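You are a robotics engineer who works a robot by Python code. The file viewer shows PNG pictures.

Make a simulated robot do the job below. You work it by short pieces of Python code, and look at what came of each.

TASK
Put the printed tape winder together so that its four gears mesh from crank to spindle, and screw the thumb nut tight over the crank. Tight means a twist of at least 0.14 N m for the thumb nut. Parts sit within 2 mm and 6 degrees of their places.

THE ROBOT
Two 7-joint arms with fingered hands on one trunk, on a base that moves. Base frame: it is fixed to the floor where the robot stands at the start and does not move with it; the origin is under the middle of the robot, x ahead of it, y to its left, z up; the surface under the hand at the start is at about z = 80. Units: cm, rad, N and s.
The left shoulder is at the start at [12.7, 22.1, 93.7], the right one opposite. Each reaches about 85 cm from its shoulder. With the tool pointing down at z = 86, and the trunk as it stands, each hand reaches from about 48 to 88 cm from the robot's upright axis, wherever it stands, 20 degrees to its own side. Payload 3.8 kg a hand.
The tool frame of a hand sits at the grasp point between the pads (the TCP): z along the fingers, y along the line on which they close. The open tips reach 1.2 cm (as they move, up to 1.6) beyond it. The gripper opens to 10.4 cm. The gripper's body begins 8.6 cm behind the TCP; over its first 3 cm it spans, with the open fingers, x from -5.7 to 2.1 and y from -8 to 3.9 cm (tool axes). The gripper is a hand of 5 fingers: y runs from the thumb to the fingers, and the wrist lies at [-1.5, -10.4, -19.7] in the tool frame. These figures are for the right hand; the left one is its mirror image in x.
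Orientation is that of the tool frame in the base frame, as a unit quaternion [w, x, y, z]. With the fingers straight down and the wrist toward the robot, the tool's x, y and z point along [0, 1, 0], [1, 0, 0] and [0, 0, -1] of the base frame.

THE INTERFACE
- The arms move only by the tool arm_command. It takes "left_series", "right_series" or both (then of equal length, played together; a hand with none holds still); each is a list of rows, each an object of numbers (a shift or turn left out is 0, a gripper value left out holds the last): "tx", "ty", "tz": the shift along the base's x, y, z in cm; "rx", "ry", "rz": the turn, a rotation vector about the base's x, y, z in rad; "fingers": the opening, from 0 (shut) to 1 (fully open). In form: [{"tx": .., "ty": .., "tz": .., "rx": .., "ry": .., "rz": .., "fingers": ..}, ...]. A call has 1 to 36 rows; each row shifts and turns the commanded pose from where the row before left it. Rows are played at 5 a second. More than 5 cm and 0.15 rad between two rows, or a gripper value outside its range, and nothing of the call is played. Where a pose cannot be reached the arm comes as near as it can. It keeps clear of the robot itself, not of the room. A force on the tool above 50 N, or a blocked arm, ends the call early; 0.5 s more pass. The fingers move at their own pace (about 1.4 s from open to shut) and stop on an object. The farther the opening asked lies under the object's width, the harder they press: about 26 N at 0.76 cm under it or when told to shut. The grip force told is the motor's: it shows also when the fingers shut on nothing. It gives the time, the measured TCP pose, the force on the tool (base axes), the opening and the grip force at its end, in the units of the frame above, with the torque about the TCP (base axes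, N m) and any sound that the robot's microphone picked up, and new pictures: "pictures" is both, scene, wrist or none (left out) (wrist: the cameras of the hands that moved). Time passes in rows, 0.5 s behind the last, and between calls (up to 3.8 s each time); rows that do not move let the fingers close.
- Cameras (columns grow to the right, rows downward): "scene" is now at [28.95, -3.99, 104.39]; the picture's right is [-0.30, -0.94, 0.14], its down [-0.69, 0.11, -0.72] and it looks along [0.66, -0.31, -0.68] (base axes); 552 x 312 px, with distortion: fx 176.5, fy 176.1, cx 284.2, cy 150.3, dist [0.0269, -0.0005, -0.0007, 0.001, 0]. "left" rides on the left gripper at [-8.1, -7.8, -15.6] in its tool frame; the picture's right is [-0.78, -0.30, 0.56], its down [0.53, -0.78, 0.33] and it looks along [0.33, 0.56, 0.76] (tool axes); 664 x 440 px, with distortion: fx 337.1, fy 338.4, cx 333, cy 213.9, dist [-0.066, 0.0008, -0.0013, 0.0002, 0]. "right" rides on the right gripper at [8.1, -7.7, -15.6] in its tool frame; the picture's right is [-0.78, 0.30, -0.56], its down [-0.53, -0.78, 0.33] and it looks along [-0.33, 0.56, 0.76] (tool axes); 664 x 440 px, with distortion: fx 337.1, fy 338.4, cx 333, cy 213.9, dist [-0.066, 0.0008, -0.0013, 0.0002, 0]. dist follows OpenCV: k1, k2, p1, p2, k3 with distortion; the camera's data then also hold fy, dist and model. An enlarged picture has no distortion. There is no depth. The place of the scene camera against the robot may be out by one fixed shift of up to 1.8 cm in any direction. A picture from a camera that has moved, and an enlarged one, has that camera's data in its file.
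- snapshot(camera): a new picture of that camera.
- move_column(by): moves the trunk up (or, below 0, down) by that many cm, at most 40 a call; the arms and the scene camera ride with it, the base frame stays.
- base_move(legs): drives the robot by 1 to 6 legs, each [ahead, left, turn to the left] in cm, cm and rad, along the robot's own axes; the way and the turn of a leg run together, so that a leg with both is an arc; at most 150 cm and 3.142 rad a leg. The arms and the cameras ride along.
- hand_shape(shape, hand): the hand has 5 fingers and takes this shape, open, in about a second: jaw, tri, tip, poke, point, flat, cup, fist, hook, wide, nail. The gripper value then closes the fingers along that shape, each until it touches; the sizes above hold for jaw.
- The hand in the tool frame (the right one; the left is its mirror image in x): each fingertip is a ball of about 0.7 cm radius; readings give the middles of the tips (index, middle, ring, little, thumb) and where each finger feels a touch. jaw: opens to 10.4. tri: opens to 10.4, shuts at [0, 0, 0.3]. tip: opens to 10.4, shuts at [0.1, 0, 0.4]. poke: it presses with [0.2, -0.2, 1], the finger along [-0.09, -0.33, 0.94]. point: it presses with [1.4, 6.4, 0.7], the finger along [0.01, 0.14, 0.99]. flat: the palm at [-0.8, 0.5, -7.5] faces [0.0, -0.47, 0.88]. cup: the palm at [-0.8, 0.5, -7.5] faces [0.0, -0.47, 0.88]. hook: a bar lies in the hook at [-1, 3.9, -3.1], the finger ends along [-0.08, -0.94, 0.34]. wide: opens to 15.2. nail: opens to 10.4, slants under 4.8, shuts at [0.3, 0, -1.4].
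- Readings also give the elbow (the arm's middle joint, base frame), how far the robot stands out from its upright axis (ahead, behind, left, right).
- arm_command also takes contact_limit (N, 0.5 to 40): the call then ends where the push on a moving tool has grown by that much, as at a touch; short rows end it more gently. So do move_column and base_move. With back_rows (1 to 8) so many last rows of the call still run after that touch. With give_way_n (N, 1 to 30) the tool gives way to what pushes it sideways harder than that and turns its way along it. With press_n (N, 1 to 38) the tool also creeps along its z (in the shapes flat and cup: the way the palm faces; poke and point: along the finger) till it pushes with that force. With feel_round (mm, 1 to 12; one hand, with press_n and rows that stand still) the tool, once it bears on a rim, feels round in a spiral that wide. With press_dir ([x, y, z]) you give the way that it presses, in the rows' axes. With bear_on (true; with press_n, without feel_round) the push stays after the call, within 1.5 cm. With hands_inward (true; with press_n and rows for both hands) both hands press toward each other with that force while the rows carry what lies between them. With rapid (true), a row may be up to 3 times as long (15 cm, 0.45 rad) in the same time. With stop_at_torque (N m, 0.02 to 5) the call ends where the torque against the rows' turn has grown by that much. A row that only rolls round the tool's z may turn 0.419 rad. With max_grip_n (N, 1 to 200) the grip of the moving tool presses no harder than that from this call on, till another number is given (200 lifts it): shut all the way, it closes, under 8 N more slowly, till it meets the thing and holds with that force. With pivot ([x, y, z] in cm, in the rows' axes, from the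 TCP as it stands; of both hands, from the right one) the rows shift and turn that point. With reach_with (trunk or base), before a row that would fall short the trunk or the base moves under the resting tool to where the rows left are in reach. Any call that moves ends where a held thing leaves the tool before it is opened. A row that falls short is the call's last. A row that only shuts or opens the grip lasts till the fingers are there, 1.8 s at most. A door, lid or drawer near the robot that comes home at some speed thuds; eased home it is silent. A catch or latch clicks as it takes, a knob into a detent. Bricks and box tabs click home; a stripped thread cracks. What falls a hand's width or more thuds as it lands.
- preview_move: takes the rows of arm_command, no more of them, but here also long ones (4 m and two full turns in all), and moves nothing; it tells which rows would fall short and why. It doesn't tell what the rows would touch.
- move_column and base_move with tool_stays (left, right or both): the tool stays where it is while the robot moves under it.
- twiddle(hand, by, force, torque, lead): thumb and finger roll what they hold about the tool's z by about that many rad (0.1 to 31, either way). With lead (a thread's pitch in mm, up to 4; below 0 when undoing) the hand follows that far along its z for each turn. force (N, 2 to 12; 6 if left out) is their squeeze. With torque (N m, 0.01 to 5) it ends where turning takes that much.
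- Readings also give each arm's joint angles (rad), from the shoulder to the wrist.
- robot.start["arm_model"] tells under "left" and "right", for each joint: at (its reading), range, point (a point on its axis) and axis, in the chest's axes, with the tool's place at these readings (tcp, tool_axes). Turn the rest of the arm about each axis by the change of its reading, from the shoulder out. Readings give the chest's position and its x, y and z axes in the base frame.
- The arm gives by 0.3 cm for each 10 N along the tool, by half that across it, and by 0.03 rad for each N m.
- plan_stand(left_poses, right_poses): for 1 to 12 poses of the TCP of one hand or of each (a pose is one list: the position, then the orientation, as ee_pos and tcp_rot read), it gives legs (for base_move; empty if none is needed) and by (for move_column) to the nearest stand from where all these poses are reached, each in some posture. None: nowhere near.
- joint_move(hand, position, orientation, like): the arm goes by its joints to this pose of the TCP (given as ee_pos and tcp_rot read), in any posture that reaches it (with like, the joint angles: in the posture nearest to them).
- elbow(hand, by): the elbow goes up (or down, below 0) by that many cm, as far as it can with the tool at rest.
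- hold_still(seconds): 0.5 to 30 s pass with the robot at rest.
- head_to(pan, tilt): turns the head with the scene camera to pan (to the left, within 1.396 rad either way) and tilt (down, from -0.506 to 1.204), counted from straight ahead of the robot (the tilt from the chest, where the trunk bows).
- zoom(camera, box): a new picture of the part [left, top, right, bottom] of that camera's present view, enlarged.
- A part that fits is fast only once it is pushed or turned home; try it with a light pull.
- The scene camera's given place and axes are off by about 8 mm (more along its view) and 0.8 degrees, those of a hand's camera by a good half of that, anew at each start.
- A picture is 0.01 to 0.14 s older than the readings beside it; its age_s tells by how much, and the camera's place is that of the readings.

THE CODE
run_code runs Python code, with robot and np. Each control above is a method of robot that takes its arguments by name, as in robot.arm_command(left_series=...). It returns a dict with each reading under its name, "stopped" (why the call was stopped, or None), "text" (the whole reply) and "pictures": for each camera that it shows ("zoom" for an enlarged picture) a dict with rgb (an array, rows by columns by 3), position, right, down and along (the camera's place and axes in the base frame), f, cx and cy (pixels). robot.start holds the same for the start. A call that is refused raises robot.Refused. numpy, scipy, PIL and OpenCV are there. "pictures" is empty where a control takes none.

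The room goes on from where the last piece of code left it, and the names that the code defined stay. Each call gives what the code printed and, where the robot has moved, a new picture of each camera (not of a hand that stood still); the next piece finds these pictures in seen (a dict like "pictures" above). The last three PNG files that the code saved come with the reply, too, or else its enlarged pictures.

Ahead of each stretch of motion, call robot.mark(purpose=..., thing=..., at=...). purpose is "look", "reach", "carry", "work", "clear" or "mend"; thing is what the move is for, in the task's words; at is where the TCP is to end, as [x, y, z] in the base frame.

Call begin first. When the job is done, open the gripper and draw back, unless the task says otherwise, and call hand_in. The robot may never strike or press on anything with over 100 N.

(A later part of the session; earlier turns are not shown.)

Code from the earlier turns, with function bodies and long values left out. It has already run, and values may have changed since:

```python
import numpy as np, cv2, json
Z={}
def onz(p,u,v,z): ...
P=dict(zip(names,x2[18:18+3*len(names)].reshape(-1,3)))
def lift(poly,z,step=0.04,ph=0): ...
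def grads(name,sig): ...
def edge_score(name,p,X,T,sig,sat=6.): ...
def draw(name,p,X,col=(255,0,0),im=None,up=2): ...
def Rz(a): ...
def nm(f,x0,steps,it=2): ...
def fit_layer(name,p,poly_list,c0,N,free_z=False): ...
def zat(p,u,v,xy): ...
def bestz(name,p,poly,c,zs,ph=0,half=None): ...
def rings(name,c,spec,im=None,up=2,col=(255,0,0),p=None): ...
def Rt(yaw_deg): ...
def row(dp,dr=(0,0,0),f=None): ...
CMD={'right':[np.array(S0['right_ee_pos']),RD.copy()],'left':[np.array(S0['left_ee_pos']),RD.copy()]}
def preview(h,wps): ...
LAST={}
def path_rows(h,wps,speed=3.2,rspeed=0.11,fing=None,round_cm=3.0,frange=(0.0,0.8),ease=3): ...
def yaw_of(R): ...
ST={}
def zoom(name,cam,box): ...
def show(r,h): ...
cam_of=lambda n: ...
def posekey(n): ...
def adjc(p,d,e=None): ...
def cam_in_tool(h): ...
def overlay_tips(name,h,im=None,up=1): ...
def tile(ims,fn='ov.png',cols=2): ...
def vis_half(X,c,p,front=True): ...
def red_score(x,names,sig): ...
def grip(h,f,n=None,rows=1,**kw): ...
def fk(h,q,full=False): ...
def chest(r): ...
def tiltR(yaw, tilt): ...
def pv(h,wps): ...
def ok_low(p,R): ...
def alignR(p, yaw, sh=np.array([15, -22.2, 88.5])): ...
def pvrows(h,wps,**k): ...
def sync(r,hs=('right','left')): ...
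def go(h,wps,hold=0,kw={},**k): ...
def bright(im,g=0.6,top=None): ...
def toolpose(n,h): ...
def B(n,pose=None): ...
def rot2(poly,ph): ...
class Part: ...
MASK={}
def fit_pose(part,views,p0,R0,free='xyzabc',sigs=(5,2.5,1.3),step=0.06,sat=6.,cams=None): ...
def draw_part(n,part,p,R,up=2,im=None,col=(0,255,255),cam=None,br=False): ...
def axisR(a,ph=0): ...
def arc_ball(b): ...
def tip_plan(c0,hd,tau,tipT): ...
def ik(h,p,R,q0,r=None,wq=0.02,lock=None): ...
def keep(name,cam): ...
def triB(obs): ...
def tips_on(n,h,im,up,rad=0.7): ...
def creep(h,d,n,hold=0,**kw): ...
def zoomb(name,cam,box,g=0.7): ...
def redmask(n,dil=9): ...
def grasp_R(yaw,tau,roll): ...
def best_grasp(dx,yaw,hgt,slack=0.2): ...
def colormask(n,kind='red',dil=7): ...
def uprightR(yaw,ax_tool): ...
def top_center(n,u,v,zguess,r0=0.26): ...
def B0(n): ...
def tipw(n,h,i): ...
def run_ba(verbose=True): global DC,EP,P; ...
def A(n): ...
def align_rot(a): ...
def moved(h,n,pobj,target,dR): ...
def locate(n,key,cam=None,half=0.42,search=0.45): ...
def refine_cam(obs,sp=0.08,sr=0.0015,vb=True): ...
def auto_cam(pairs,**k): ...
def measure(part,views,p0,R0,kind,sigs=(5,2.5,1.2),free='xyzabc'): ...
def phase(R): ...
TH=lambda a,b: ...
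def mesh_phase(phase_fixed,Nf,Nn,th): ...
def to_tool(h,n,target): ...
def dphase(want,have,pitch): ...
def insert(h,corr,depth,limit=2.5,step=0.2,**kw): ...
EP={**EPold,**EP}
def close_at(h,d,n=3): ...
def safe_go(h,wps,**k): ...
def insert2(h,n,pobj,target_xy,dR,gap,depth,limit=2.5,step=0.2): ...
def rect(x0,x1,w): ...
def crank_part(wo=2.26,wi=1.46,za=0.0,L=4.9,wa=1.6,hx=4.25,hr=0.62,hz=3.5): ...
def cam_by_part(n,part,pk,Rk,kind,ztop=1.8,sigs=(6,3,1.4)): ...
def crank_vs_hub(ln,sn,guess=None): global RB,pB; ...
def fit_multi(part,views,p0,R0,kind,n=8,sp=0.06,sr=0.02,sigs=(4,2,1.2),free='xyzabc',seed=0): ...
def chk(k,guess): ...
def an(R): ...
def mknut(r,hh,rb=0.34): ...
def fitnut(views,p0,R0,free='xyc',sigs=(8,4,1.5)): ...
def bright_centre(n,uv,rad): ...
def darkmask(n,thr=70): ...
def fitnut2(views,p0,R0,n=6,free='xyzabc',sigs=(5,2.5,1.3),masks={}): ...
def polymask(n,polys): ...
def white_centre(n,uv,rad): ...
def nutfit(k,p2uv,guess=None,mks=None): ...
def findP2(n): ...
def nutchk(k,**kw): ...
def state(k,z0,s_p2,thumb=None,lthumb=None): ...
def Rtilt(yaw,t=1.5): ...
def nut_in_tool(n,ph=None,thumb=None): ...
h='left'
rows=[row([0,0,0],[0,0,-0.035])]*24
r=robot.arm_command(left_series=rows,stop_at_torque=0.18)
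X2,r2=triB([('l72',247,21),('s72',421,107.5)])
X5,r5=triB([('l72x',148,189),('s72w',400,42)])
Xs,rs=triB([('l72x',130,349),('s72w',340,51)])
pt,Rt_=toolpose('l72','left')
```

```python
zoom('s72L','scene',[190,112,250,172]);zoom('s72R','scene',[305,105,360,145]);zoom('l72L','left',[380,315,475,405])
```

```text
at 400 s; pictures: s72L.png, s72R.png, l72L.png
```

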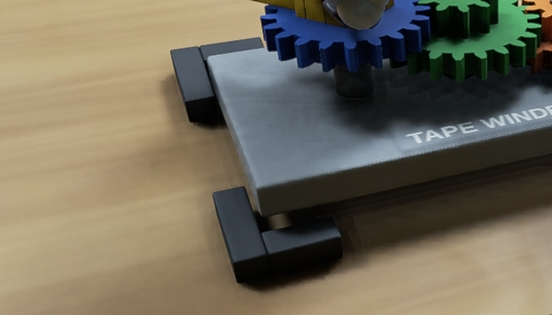

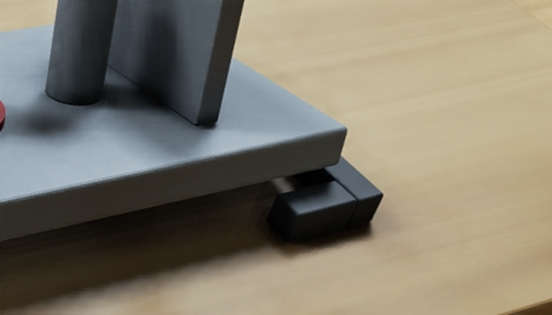

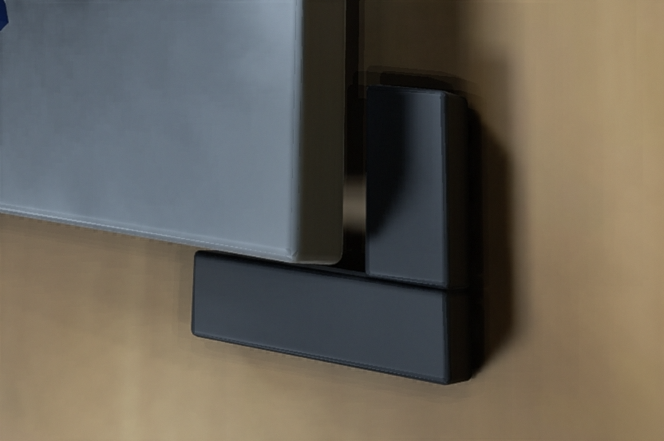

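```python
pts={'stopFL inner':[('l72L',367,272),('s72L',262,232)],'stopFL rear inner':[('l72L',198,251),('s72L',245,186)],
'stopFL front block right inner':[('l72L',368,88),('s72L',331,217)],
'plate FL bottom':[('l72L',342,263),('s72L',260,217)],'plate FL top':[('l72L',297,261),('s72L',257,188)],
'plate RL top':[('l72w',94,201),('s72L',207,56)],'stopRL outer inner-edge':[('l72w',63,202),('s72L',199,46)],
'stopRL front inner':[('l72w',178,223),('s72L',216,95)],
'plate FR top':[('l72x',452,53),('s72R',347,128)],'plate FR bottom':[('l72x',472,78),('s72R',340,161)],'stopFR inner':[('l72x',485,94),('s72R',335,180)]}
ul=np.array([P['P1'][0]-P['P4'][0],P['P1'][1]-P['P4'][1],0]);ul/=np.linalg.norm(ul);ub=np.array([ul[1],-ul[0],0]);print(ul,ub)
Q={}
for k,o in pts.items():
    X,rr=triB(o);Q[k]=X;print('%-32s back %.2f left %.2f z %.2f'%(k,(X-P['P1'])@ub,(X-P['P1'])@ul,X[2]),rr)
for k,X in (('P2 now',X2),('P2 was',P['P2']),('pin now',X5),('pin was',np.array([55.65,-22.18,87.77]))): print(k,round((X-P['P1'])@ub,2),round((X-P['P1'])@ul,2),round(X[2],2))
```

```text
[-0.185  0.983  0.   ] [0.983 0.185 0.   ]
stopFL inner                     back -3.94 left 4.46 z 82.40 [0.01, 0.01]
stopFL rear inner                back -1.78 left 4.50 z 82.41 [0.0, 0.0]
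stopFL front block right inner   back -3.93 left 2.38 z 82.33 [0.01, 0.01]
plate FL bottom                  back -3.80 left 4.41 z 82.90 [0.04, 0.04]
plate FL top                     back -3.66 left 4.37 z 83.98 [0.01, 0.01]
plate RL top                     back 5.01 left 4.28 z 82.70 [0.01, 0.01]
stopRL outer inner-edge          back 6.10 left 4.40 z 82.42 [0.02, 0.02]
stopRL front inner               back 2.82 left 4.45 z 82.61 [0.03, 0.03]
plate FR top                     back -3.87 left -21.50 z 83.85 [0.07, 0.07]
plate FR bottom                  back -4.03 left -21.61 z 82.83 [0.05, 0.05]
stopFR inner                     back -4.18 left -21.54 z 82.29 [0.06, 0.06]
P2 now 0.99 -3.54 86.69
P2 was 0.01 -3.77 85.81
pin now 1.22 -15.28 88.55
pin was -0.02 -15.6 87.77
at 400 s; pictures: none, as the robot has not moved
```

```python
h='left'
print('index tip',*triB([('l72',296,226),('s72',280,143)]))
d=-2.3*ub-0.2*ul
rows=[row(d/14+[0,0,(-0.03 if 3<=k<10 else 0)]) for k in range(14)]+[row([0,0,0])]*2
print(robot.preview_move(left_series=rows)['text'].split('\n')[0])
robot.mark(purpose='mend',thing='tape winder',at=[float(x) for x in CMD[h][0]+d+[0,0,-0.21]])
r=robot.arm_command(left_series=rows,contact_limit=8)
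if r['stopped']: sync(r,(h,))
else: CMD[h][0]=CMD[h][0]+d+[0,0,-0.21]
show(r,h);print([l for l in r['text'].split('\n') if 'sound' in l or 'heard' in l])
zoom('s73w','scene',[190,80,355,175]);zoom('s73L','scene',[190,112,250,172]);zoom('s73R','scene',[305,105,360,145])
```

```text
index tip [51.54  -6.667 87.811] [0.06, 0.06]
every row is in reach
t 403.5 stopped None | pos [50.41, -7.48, 87.49] cmd [50.136 -7.541 87.42 ] yaw -51.7/-51.7 z [ 0.015 -0.024 -1.   ] F [0.6, 0.6, -0.1] T [0.01, 0.01, 0.0] w 0.0 grip 17.7
   tips [[-0.46, -1.19, -0.36], [0.93, -0.2, -5.78], [2.58, -0.34, -6.56], [3.75, -0.61, -6.98], [0.36, 0.8, -0.29]] q [2.025, 0.447, -1.21, 1.866, 1.367, -1.328, 0.527] {'left_mean force': [0.43, -0.02, 0.04], 'right_mean force': [-0.17, -0.03, 0.27]}
[]
at 404 s; pictures: scene, left, s73w.png, s73L.png, s73R.png
```

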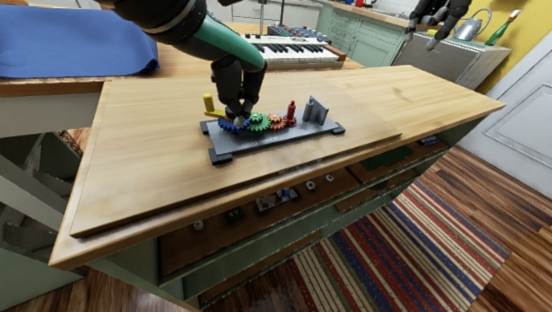

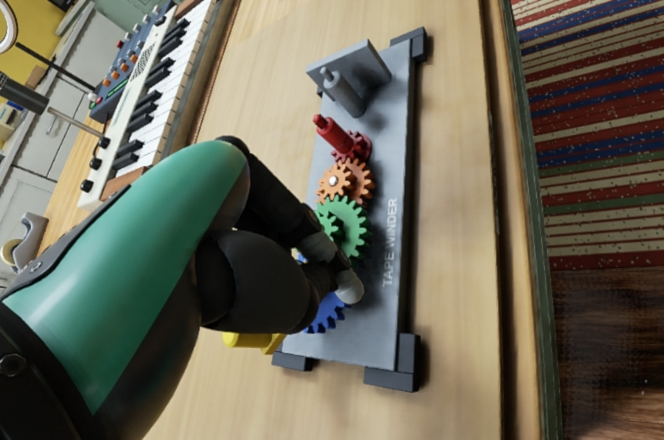

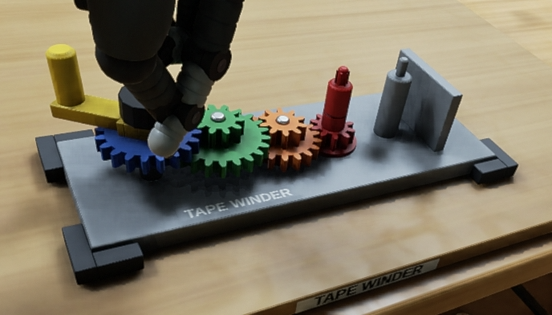

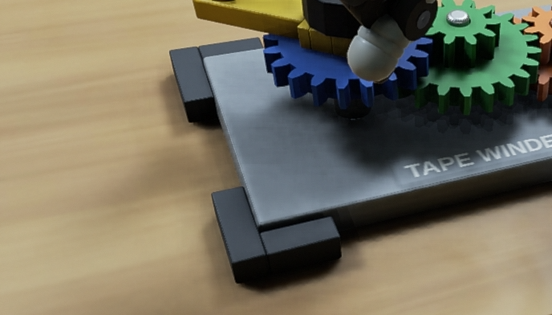

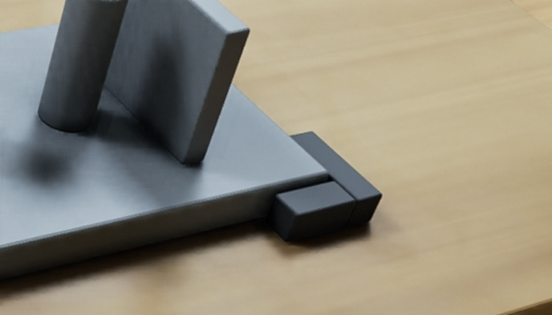

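```python
h='left'
Rg=Rtilt(-24,1.0);p0=CMD[h][0].copy()
hov=np.array([52.75,-6.85,89.6])
rows,pe,Re=path_rows(h,[(p0+[0,0,1.6],CMD[h][1]),(hov,Rg)],speed=1.2,rspeed=0.11,round_cm=0.8,fing=0.5,ease=2)
print(robot.preview_move(left_series=rows)['text'].split('\n')[0],len(rows))
robot.mark(purpose='mend',thing='thumb nut',at=[float(x) for x in hov])
r=robot.arm_command(left_series=rows,contact_limit=5)
if r['stopped']: sync(r,(h,))
else: CMD[h]=[pe,Re]
show(r,h)
if not r['stopped']:
    r=robot.hand_shape(shape='tri',hand='left');show(r,h)
    zoom('l74','left',[290,215,450,345]);zoom('s74','scene',[205,92,300,146]);zoom('l74g','left',[340,100,500,260])
    p,R,v=nut_in_tool('l74')
    tile([draw_part('l74','nut',p,R,up=1,cam=A('l74'),br=True),Z['l74g']['rgb'],Z['s74']['rgb']])
```

```text
every row is in reach 7
t 405.8 stopped None | pos [52.82, -6.85, 89.57] cmd [52.75 -6.85 89.6 ] yaw -23.9/-24.0 z [ 0.02  -0.013 -1.   ] F [0.5, 0.5, 0.4] T [0.01, 0.01, 0.01] w 5.1 grip 0.1
   tips [[0.04, 3.38, 0.42], [0.86, -0.36, -4.83], [2.46, -0.7, -5.48], [3.65, -0.74, -6.16], [-0.01, -3.39, 0.35]] q [2.155, 0.361, -1.274, 1.803, 1.22, -1.525, 1.004] {}
t 406.7 stopped None | pos [52.82, -6.83, 89.58] cmd [52.75 -6.85 89.6 ] yaw -24.1/-24.0 z [ 0.023 -0.009 -1.   ] F [-0.3, -0.1, 0.4] T [0.0, 0.01, -0.02] w 10.2 grip 0.1
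   tips [[-0.92, 5.81, 0.32], [0.92, 5.62, 0.33], [2.46, -0.7, -5.48], [3.65, -0.74, -6.16], [0.02, -5.91, 0.26]] q [2.155, 0.361, -1.274, 1.803, 1.22, -1.525, 1.002] {}
    [52.806 -6.978 86.452] 33.34 [0. 0. 1.] 0.3412
    [52.642 -7.031 86.452] 25.25 [0. 0. 1.] 0.3705
    [52.642 -7.031 86.452] 25.24 [0. 0. 1.] 0.3705
    [52.642 -7.031 86.452] 25.24 [0. 0. 1.] 0.3705
nut [52.642 -7.031 86.452] phase 25.242893436610082 in tool [-0.215 -0.209  2.486]
at 407 s; pictures: scene, left, s74.png, l74g.png, ov.png
```

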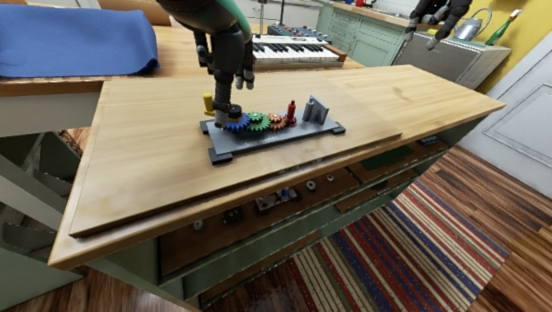

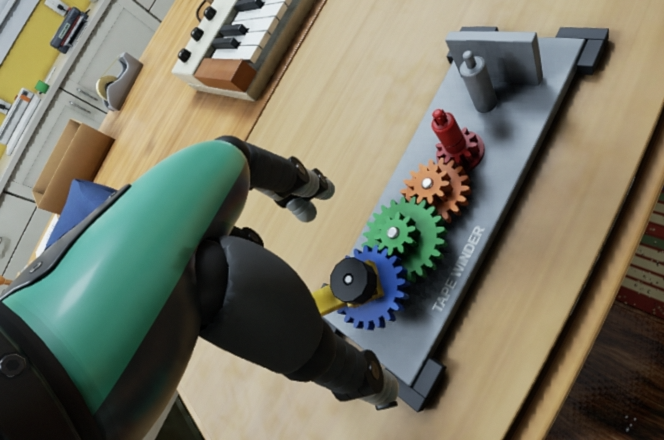

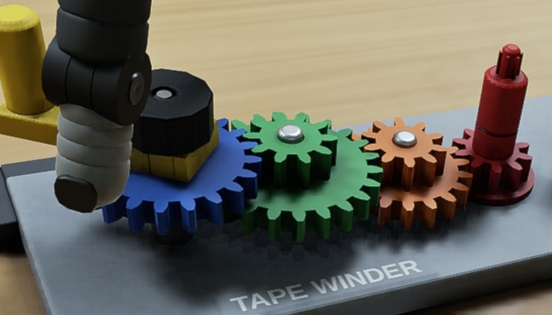

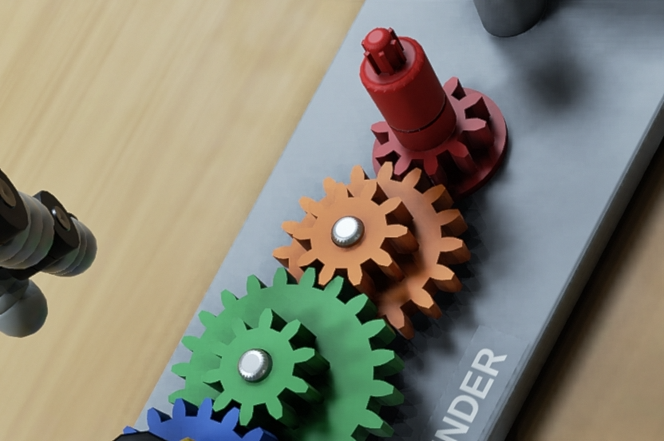

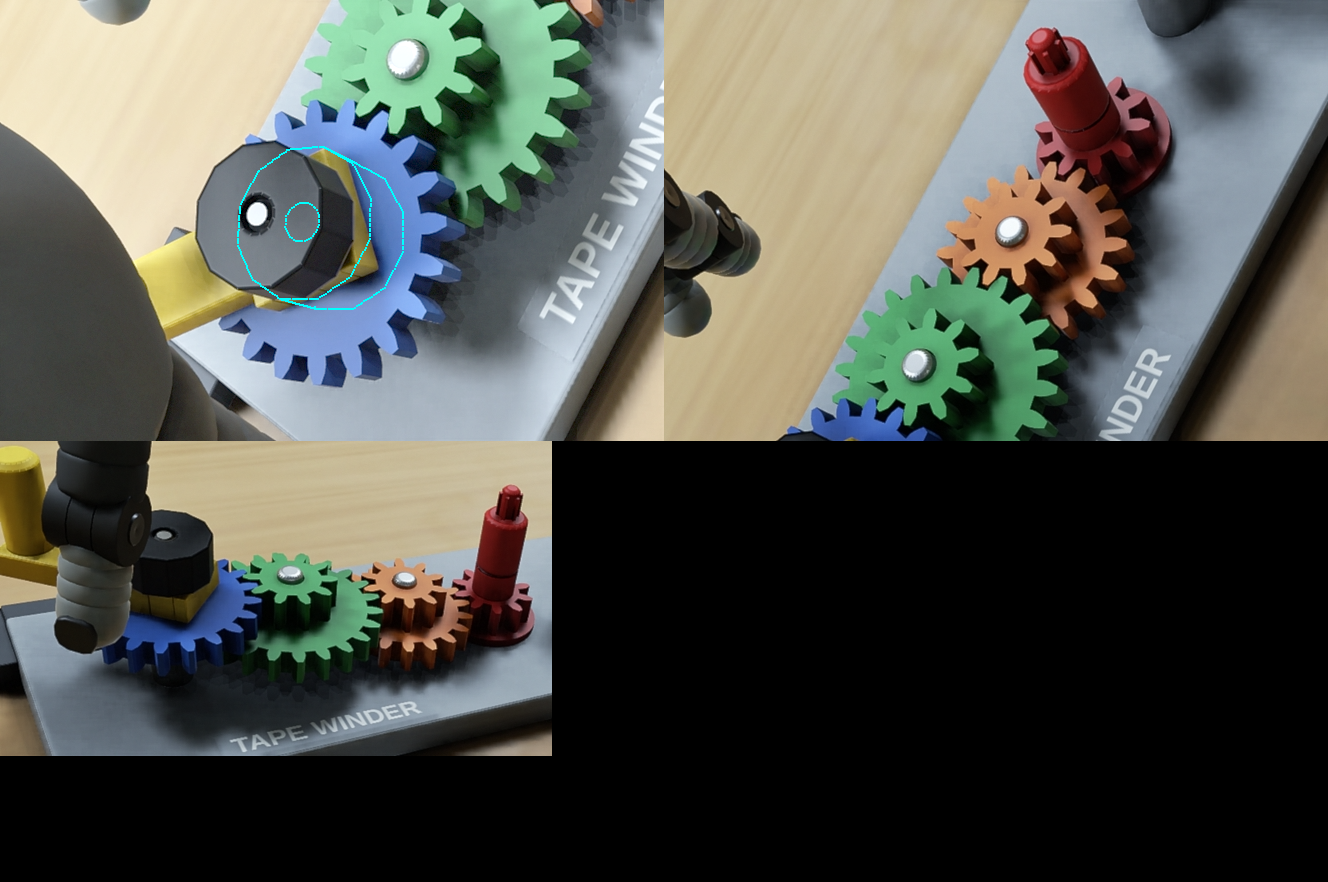

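```python
def rel(X): return 'back %.2f left %.2f z %.2f'%((X-P['P1'])@ub,(X-P['P1'])@ul,X[2])
for k,o in (('P1',[('l74',257,213),('s74',163,94)]),('P2',[('l74',405,58),('s74',290,131)]),('P3',[('l74g',346,230),('s74',404,137)])):
    X,rr=triB(o);print(k,X,rr,rel(X),'| was',rel(P[k]))
zoom('l74L','left',[350,345,450,425]);zoom('l74R','left',[430,10,620,100]);zoom('s74L','scene',[190,112,250,172]);zoom('s74R','scene',[305,105,360,145])
tile([Z[n]['rgb'] for n in ('l74L','l74R','s74L','s74R')])
```

```text
P1 [53.574 -6.494 87.548] [0.05, 0.05] back 0.83 left 0.20 z 87.55 | was back 0.00 left 0.00 z 87.67
P2 [ 54.123 -10.25   85.762] [0.05, 0.05] back 0.68 left -3.60 z 85.76 | was back 0.01 left -3.77 z 85.81
P3 [ 54.832 -14.211  84.85 ] [0.05, 0.05] back 0.64 left -7.62 z 84.85 | was back 0.01 left -7.82 z 84.88
at 407 s; pictures: s74L.png, s74R.png, ov.png
```

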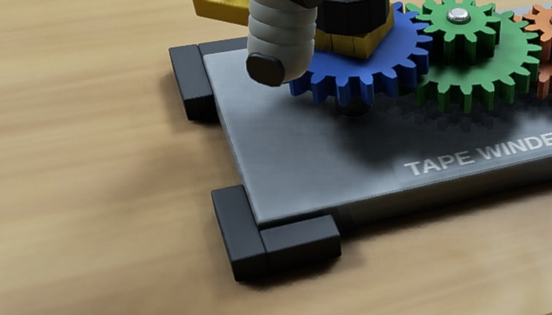

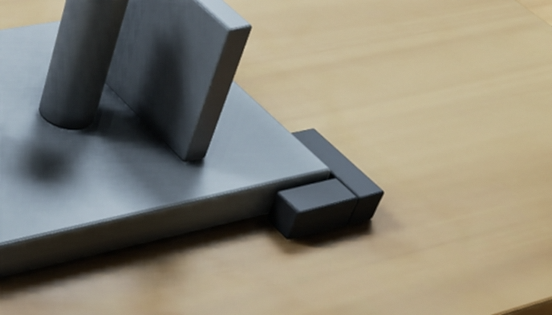

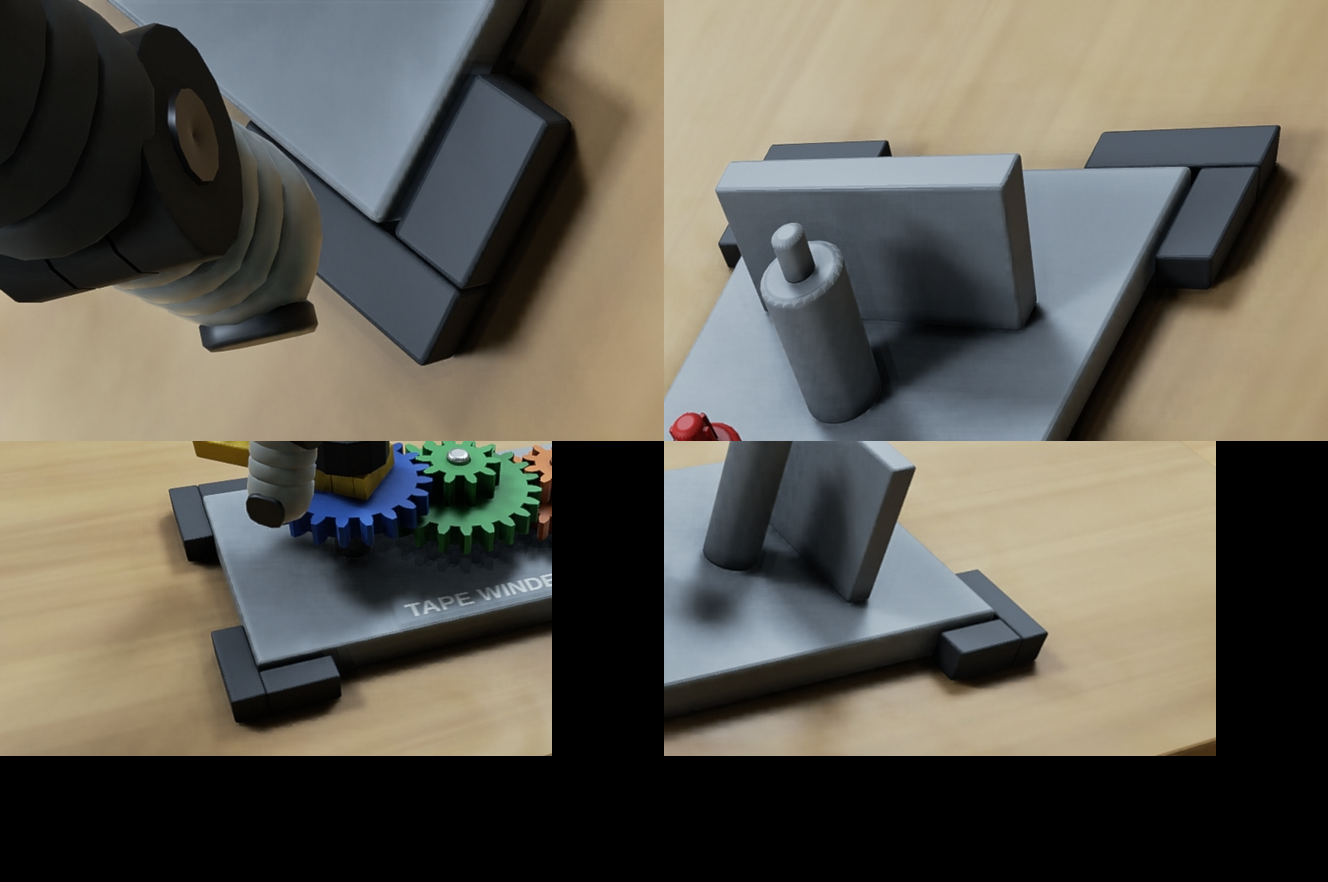

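```python
NUT0=np.array([53.5,-6.5,86.452])
def nut_in_tool(n,ph=None,thumb=None,p0=None,vb=False):
    EP.pop(posekey(n),None);MASK.pop(n,None)
    if thumb: MASK[n]=polymask(n,thumb)
    pt,Rt_=toolpose(n,'left');p0=NUT0 if p0 is None else p0
    out=[fit_pose('nut',[n],p0,Rz(np.radians(a)),free='xyc',sigs=(8,4,1.4),cams={n:A(n)}) for a in ((0,7.5,15,22.5) if ph is None else (ph,))];out.sort(key=lambda t:-t[2]);p,R,sc=out[0]
    v=Rt_.T@(p+[0,0,0.625]-pt);print('nut',p,'phase %.1f'%(phase(R)%30),'sc %.2f'%sc,'in tool',v);return p,R,v
p,R,v=nut_in_tool('l74');NUT0=p
refine_cam([('s74',X,290,131)],sp=0.001) if False else None
pc,Rcr,_=fit_multi('crank',['l74'],np.r_[p[:2],85.59],Rz(np.radians(55)),'yellow',n=6,sigs=(8,4,1.4),sr=0.05,free='abc')
im=draw_part('l74','nut',p,R,up=2,cam=A('l74'),br=True);tile([draw_part('l74','crank',pc,Rcr,up=2,im=im,col=(255,0,0),cam=A('l74'))])
```

```text
nut [53.507 -6.548 86.452] phase 27.4 sc 0.76 in tool [0.578 0.384 2.502]
    [53.486 -6.595 85.592] 58.52 [0.034 0.077 0.996] 0.6594
    [53.486 -6.603 85.592] 58.77 [0.046 0.064 0.997] 0.6557
    [53.47  -6.595 85.594] 57.07 [0.037 0.124 0.992] 0.6398
    [53.453 -6.591 85.594] 57.1 [0.063 0.107 0.992] 0.6386
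at 407 s; pictures: ov.png
```

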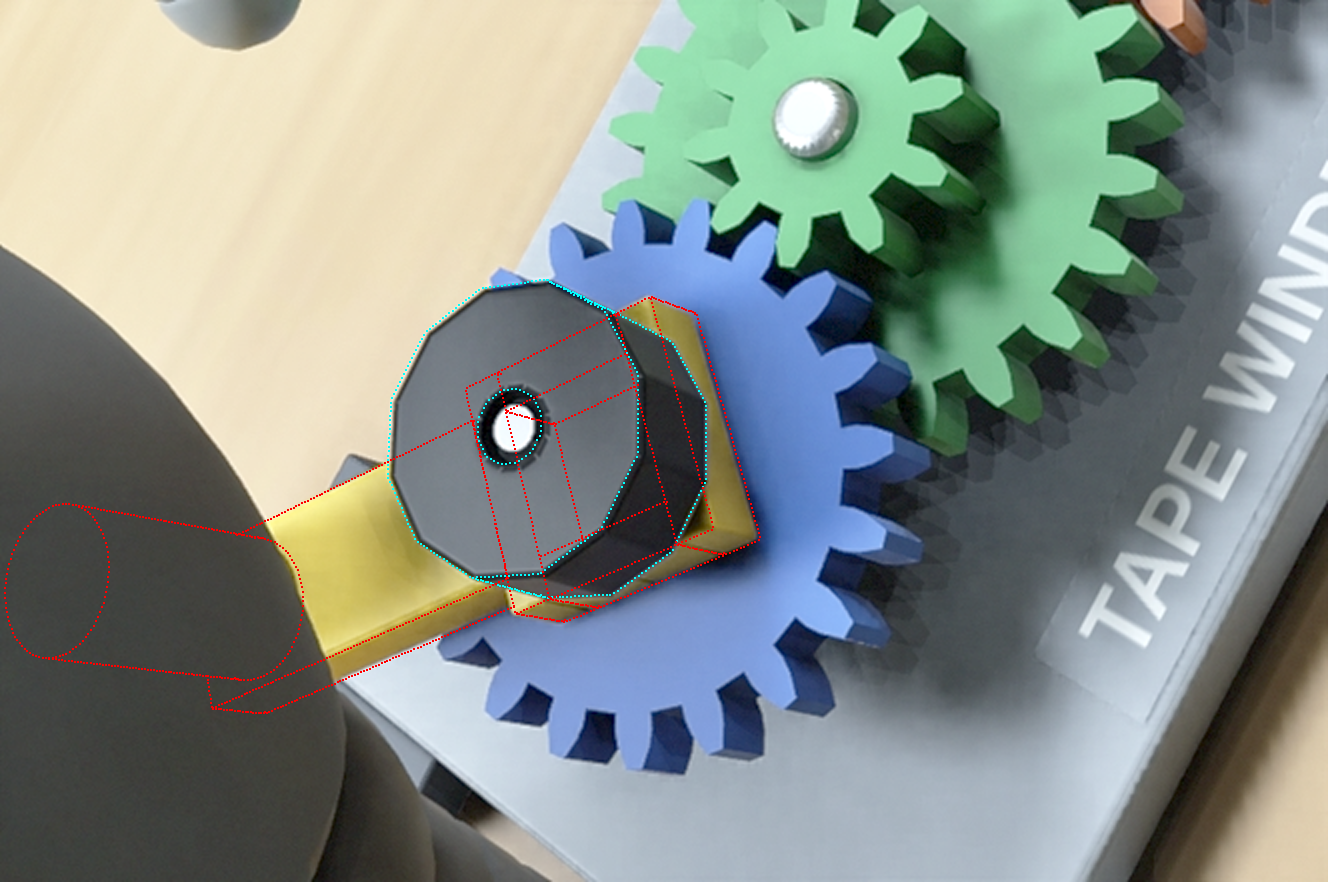

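```python
h='left'
Rg=Rtilt(-17.6,1.0);ctr=NUT0+[0,0,0.625];tgt=ctr-Rg@np.array([0.0,0.08,0.38])
tc=to_tool(h,'l74',tgt);print(tgt,tc)
robot.mark(purpose='reach',thing='thumb nut',at=[float(x) for x in tgt])
r=safe_go(h,[(np.r_[tc[:2],89.0],Rg),(tc,Rg)],speed=0.6,rspeed=0.06,round_cm=0.5,fing=0.38,ease=2,hold=1,kw=dict(contact_limit=3))
zoom('l75','left',[280,215,440,345]);zoom('s75','scene',[216,96,256,136])
p,R,v=nut_in_tool('l75',ph=27.4)
tile([tips_on('l75',h,draw_part('l75','nut',p,R,up=1,cam=A('l75'),br=True),1),Z['s75']['rgb']])
```

```text
[53.424 -6.522 87.456] [53.31  -6.475 87.488]
t 408.6 stopped None | pos [53.51, -6.51, 87.57] cmd [53.31  -6.475 87.488] yaw -17.5/-17.6 z [ 0.021 -0.005 -1.   ] F [-0.2, -0.8, 0.4] T [0.0, -0.01, 0.02] w 3.94 grip 0.0
   tips [[-0.88, 2.61, 0.36], [0.98, 2.62, 0.33], [2.55, -0.65, -5.62], [3.65, -0.74, -6.16], [0.02, -2.72, 0.33]] q [2.136, 0.351, -1.314, 1.812, 1.157, -1.557, 1.117] {}
nut [53.627 -6.492 86.452] phase 27.2 sc 0.62 in tool [0.041 0.027 0.552]
at 409 s; pictures: scene, left, l75.png, s75.png, ov.png
```

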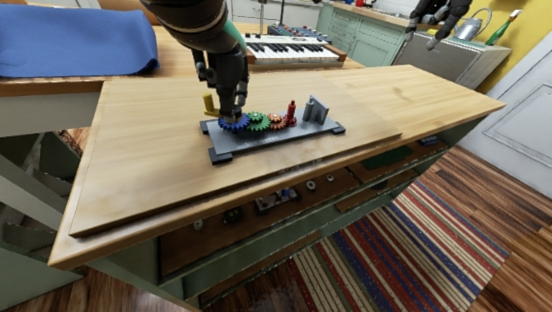

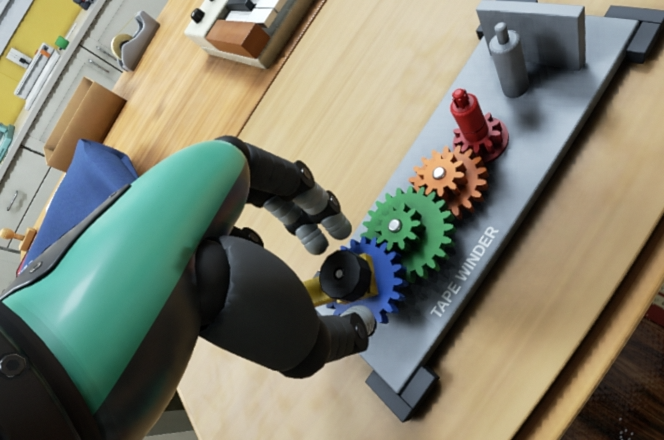

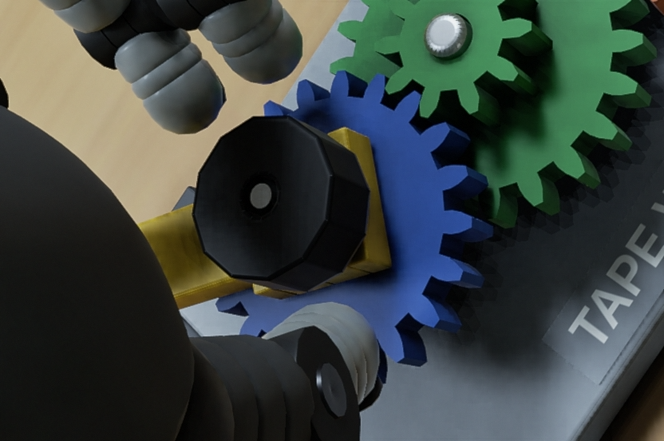

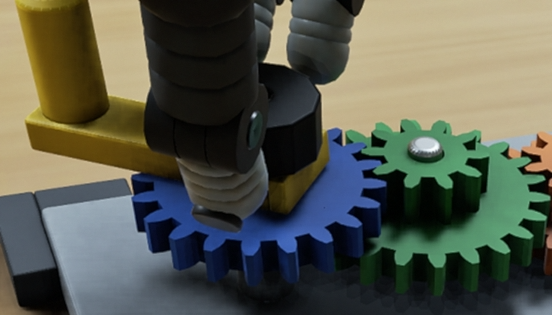

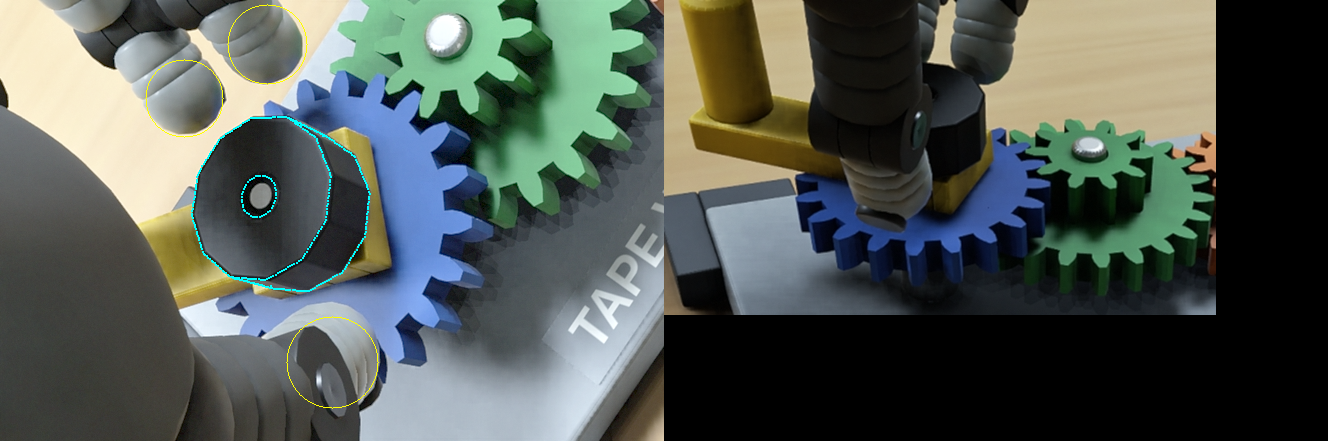

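```python
h='left'
robot.mark(purpose='work',thing='thumb nut',at=[53.5,-6.5,87.45])
r=close_at(h,[0,0,-0.12],n=14)
def tq(k=2):
    Ts=[LAST['any']['left_ft_torque']];Fs=[]
    for i in range(k):
        r=robot.hold_still(seconds=0.5);Ts.append(r['left_ft_torque']);Fs.append(r.get('left_mean force'))
    LAST['any']=r
    print('torque',np.round(np.mean(Ts,0),3),[t[2] for t in Ts],'force',np.round(np.mean(Fs,0),2),'tips',[r['left_fingertips'][i] for i in (0,1,4)],'touch',r.get('left_touch'),'grip',r['left_grip_force'])
    return np.mean(Ts,0)
z=robot.zoom(camera='left',box=[280,215,440,345]);print([k for k in z.keys()])
T0=tq(2)
zoom('l76','left',[280,215,440,345]);zoom('s76','scene',[216,96,256,136])
TH=[[(245,290),(280,250),(320,245),(360,262),(372,330),(200,400),(180,290)]]
p,R,v=nut_in_tool('l76',ph=27.3,thumb=TH)
```

```text
t 410.3 stopped None | pos [53.51, -6.3, 87.41] cmd [53.31  -6.475 87.368] yaw -17.5/-17.6 z [ 0.021 -0.005 -1.   ] F [0.0, -0.7, 0.5] T [-0.01, 0.01, -0.02] w 2.02 grip 9.9
   tips [[-0.91, 1.53, 0.42], [0.87, 1.59, 0.33], [2.49, -0.73, -5.78], [3.6, -0.79, -6.32], [-0.01, -1.85, 0.3]] q [2.136, 0.353, -1.314, 1.813, 1.155, -1.555, 1.119] {'left_mean force': [0.87, -0.29, 0.2], 'left_touch': [[-0.71, 1.16, 0.41], [0.63, 1.03, 0.3], None, None, [0.02, -1.24, 0.26]], 'right_mean force': [-0.34, -0.24, -0.06]}
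['stopped', 'text', '3.34 times; it has an f, cx and cy of its own', 'pictures']
torque [-0.013  0.003  0.003] [-0.02, -0.01, 0.04] force [ 0.38 -0.24  0.26] tips [[-0.91, 1.61, 0.4], [0.86, 1.47, 0.28], [-0.01, -1.85, 0.33]] touch [[-0.72, 1.02, 0.42], [0.56, 1.13, 0.28], None, None, [0.06, -1.28, 0.27]] grip 12.5
nut [53.521 -6.468 86.452] phase 26.2 sc 0.59 in tool [-0.048 -0.029  0.334]
at 411 s; pictures: scene, left, l76.png, s76.png
```

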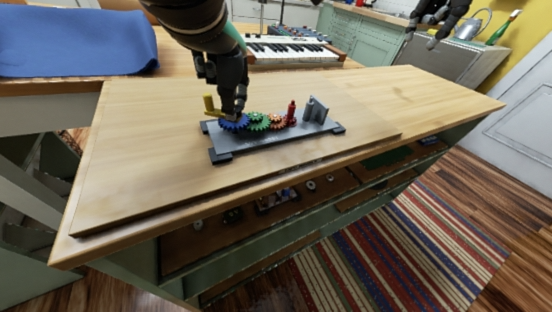

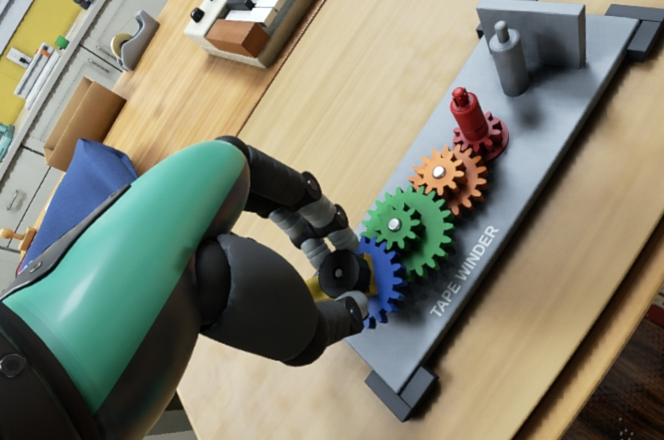

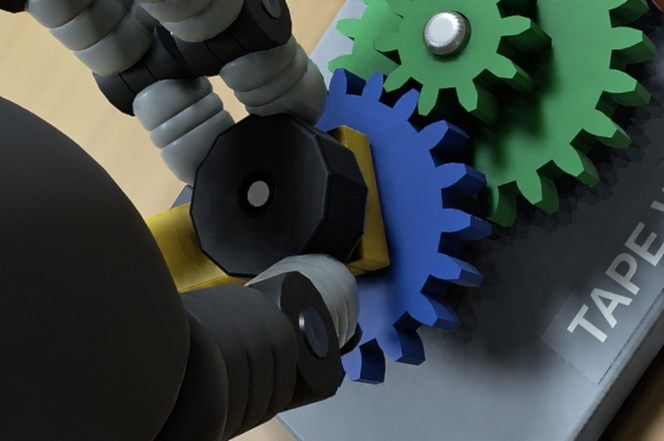

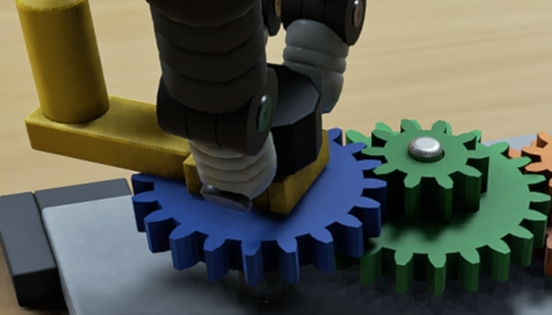

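```python
h='left'
def turn(a,n,k,lim=0.2,d=(0,0,0)):
    d=np.array(d,float)
    r=robot.arm_command(left_series=[row(d/n,[0,0,-a/n])]*n,stop_at_torque=lim)
    if r['stopped']: sync(r,(h,))
    else: CMD[h]=[CMD[h][0]+d,Rz(-a)@CMD[h][1]]
    show(r,h);print([l for l in r['text'].split('\n') if 'sound' in l or 'heard' in l or 'crack' in l])
    T=tq(2);zoom(f'l{k}','left',[280,215,440,345]);zoom(f's{k}','scene',[216,96,256,136])
    return T,nut_in_tool(f'l{k}',thumb=TH)
T,(p,R,v)=turn(0.12,4,77)
```

```text
t 412.6 stopped None | pos [53.39, -6.41, 87.41] cmd [53.31  -6.475 87.368] yaw -24.3/-24.5 z [ 0.02  -0.006 -1.   ] F [-0.3, -1.1, 1.3] T [-0.03, 0.02, 0.11] w 1.8 grip 14.2
   tips [[-0.91, 1.57, 0.42], [0.98, 1.41, 0.35], [2.47, -0.49, -6.58], [3.6, -0.51, -7.07], [-0.25, -1.81, 0.32]] q [2.126, 0.386, -1.306, 1.822, 1.194, -1.487, 0.998] {'left_touch': [[-0.78, 1.15, 0.44], [0.76, 1.01, 0.29], None, None, [-0.22, -1.36, 0.25]]}
[]
torque [-0.037  0.     0.087] [0.11, 0.06, 0.09] force [ 0.78 -1.54  1.38] tips [[-0.91, 1.57, 0.42], [0.97, 1.46, 0.42], [-0.1, -1.76, 0.25]] touch [[-0.72, 1.2, 0.44], [0.67, 1.05, 0.25], None, None, [-0.11, -1.31, 0.25]] grip 13.9
nut [53.372 -6.617 86.452] phase 25.8 sc 0.57 in tool [-0.122  0.028  0.335]
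at 414 s; pictures: scene, left, l77.png, s77.png
```

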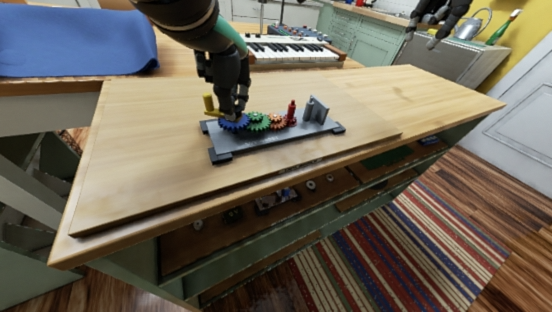

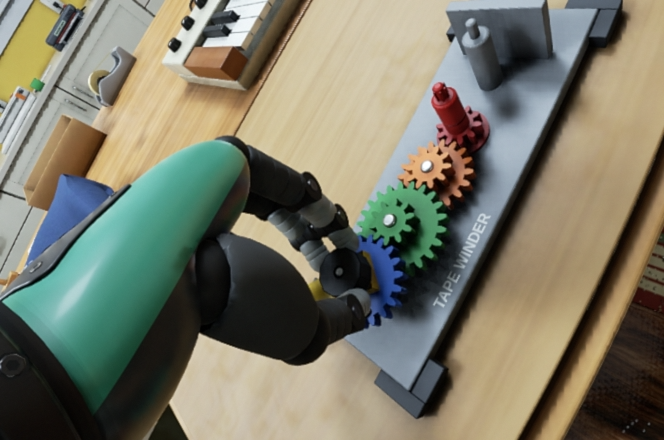

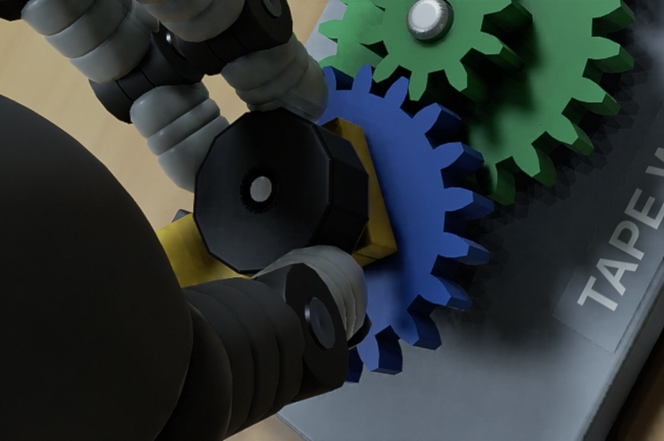

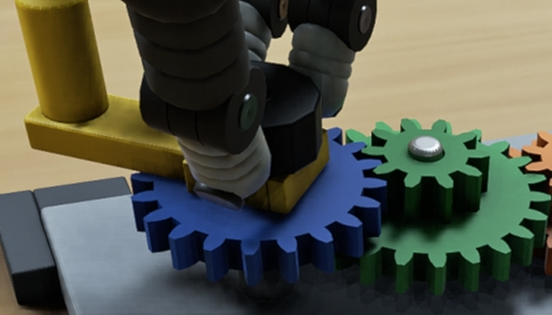

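```python
T,(p,R,v)=turn(0.10,4,78,lim=0.12,d=(0.02,-0.06,0.02))
```

```text
t 414.7 stopped None | pos [53.43, -6.45, 87.42] cmd [53.33  -6.535 87.388] yaw -29.5/-30.2 z [ 0.019 -0.005 -1.   ] F [-0.4, 0.1, 0.3] T [-0.03, -0.02, 0.21] w 1.83 grip 14.2
   tips [[-0.91, 1.57, 0.42], [0.8, 1.42, 0.39], [2.47, -0.49, -6.58], [3.6, -0.51, -7.07], [-0.1, -1.76, 0.25]] q [2.108, 0.401, -1.29, 1.819, 1.218, -1.445, 0.895] {'left_touch': [[-0.71, 1.21, 0.4], [0.6, 1.11, 0.37], None, None, [-0.1, -1.32, 0.34]]}
[]
torque [ 0.    -0.007  0.223] [0.21, 0.24, 0.22] force [0.46 0.88 1.08] tips [[-0.98, 1.56, 0.44], [0.8, 1.42, 0.39], [-0.1, -1.76, 0.25]] touch [[-0.71, 1.1, 0.46], [0.62, 1.06, 0.38], None, None, [-0.03, -1.32, 0.34]] grip 14.1
nut [53.56  -6.555 86.452] phase 22.3 sc 0.58 in tool [-0.099 -0.023  0.337]
at 416 s; pictures: scene, left, l78.png, s78.png
```

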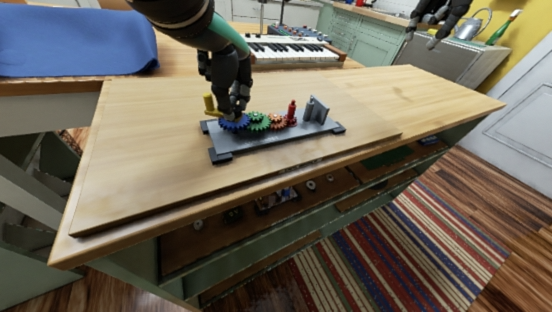

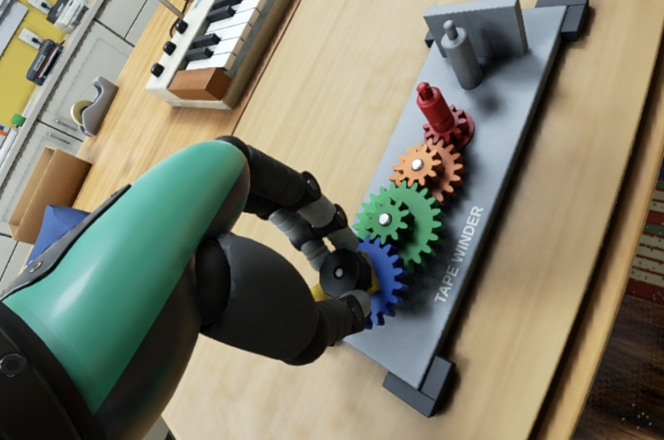

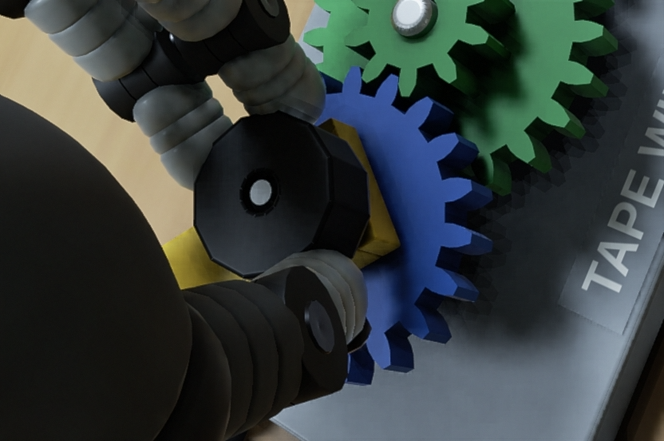

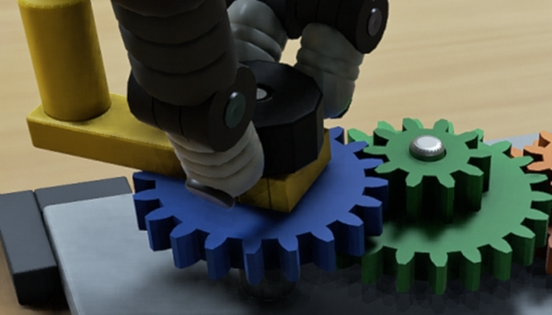

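```python
h='left'
p0=CMD[h][0].copy();fin=np.array([51.5,1.5,97.0])
rows,pe,Re=path_rows(h,[(p0+[0,0,5.0],CMD[h][1]),(fin,Rt(-28))],speed=2.2,round_cm=2.0,fing=0.6,frange=(0.4,1))
rows=[row([0,0,0],f=0.42),row([0,0,0]),row([0,0,0])]+rows
print(robot.preview_move(left_series=rows)['text'].split('\n')[0],len(rows))
robot.mark(purpose='clear',thing='thumb nut',at=[float(x) for x in fin])
r=robot.arm_command(left_series=rows)
if r['stopped']: sync(r,(h,))
else: CMD[h]=[pe,Re]
show(r,h);print([l for l in r['text'].split('\n') if 'sound' in l or 'heard' in l or 'crack' in l])
zoom('s79','scene',[195,88,305,150])
```

```text
every row is in reach 12
t 419.5 stopped None | pos [51.75, 1.52, 97.08] cmd [51.5  1.5 97. ] yaw -28.0/-28.0 z [ 0.006  0.001 -1.   ] F [-1.3, 0.3, -0.7] T [-0.05, 0.02, 0.02] w 6.27 grip 0.1
   tips [[-0.92, 3.87, 0.39], [0.94, 3.82, 0.41], [2.5, -0.88, -5.58], [3.73, -0.91, -6.19], [0.09, -3.81, 0.32]] q [2.231, 0.56, -1.117, 1.831, 1.436, -1.62, 0.777] {}
[]
at 420 s; pictures: scene, left, s79.png
```

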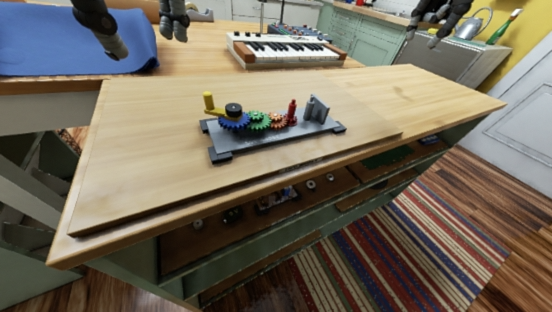

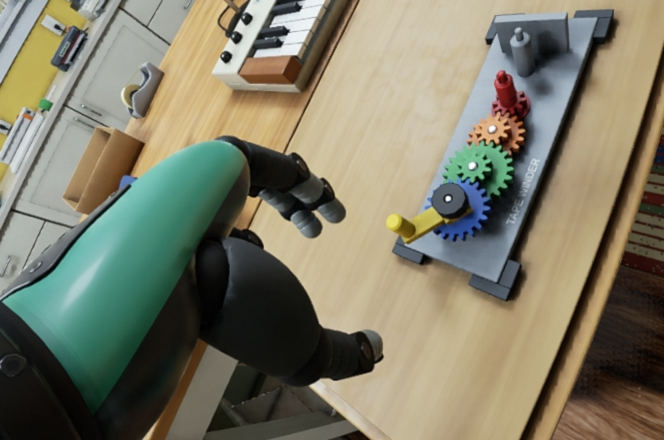

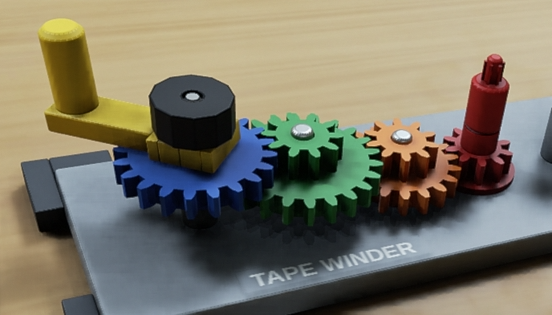

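```python
zoom('l79a','left',[380,165,505,250]);zoom('l79b','left',[435,62,545,200]);zoom('s79a','scene',[198,88,262,140]);zoom('s79b','scene',[243,95,303,138])
tile([Z[n]['rgb'] for n in ('l79a','l79b','s79a','s79b')])
```

```text
at 420 s; pictures: s79a.png, s79b.png, ov.png
```

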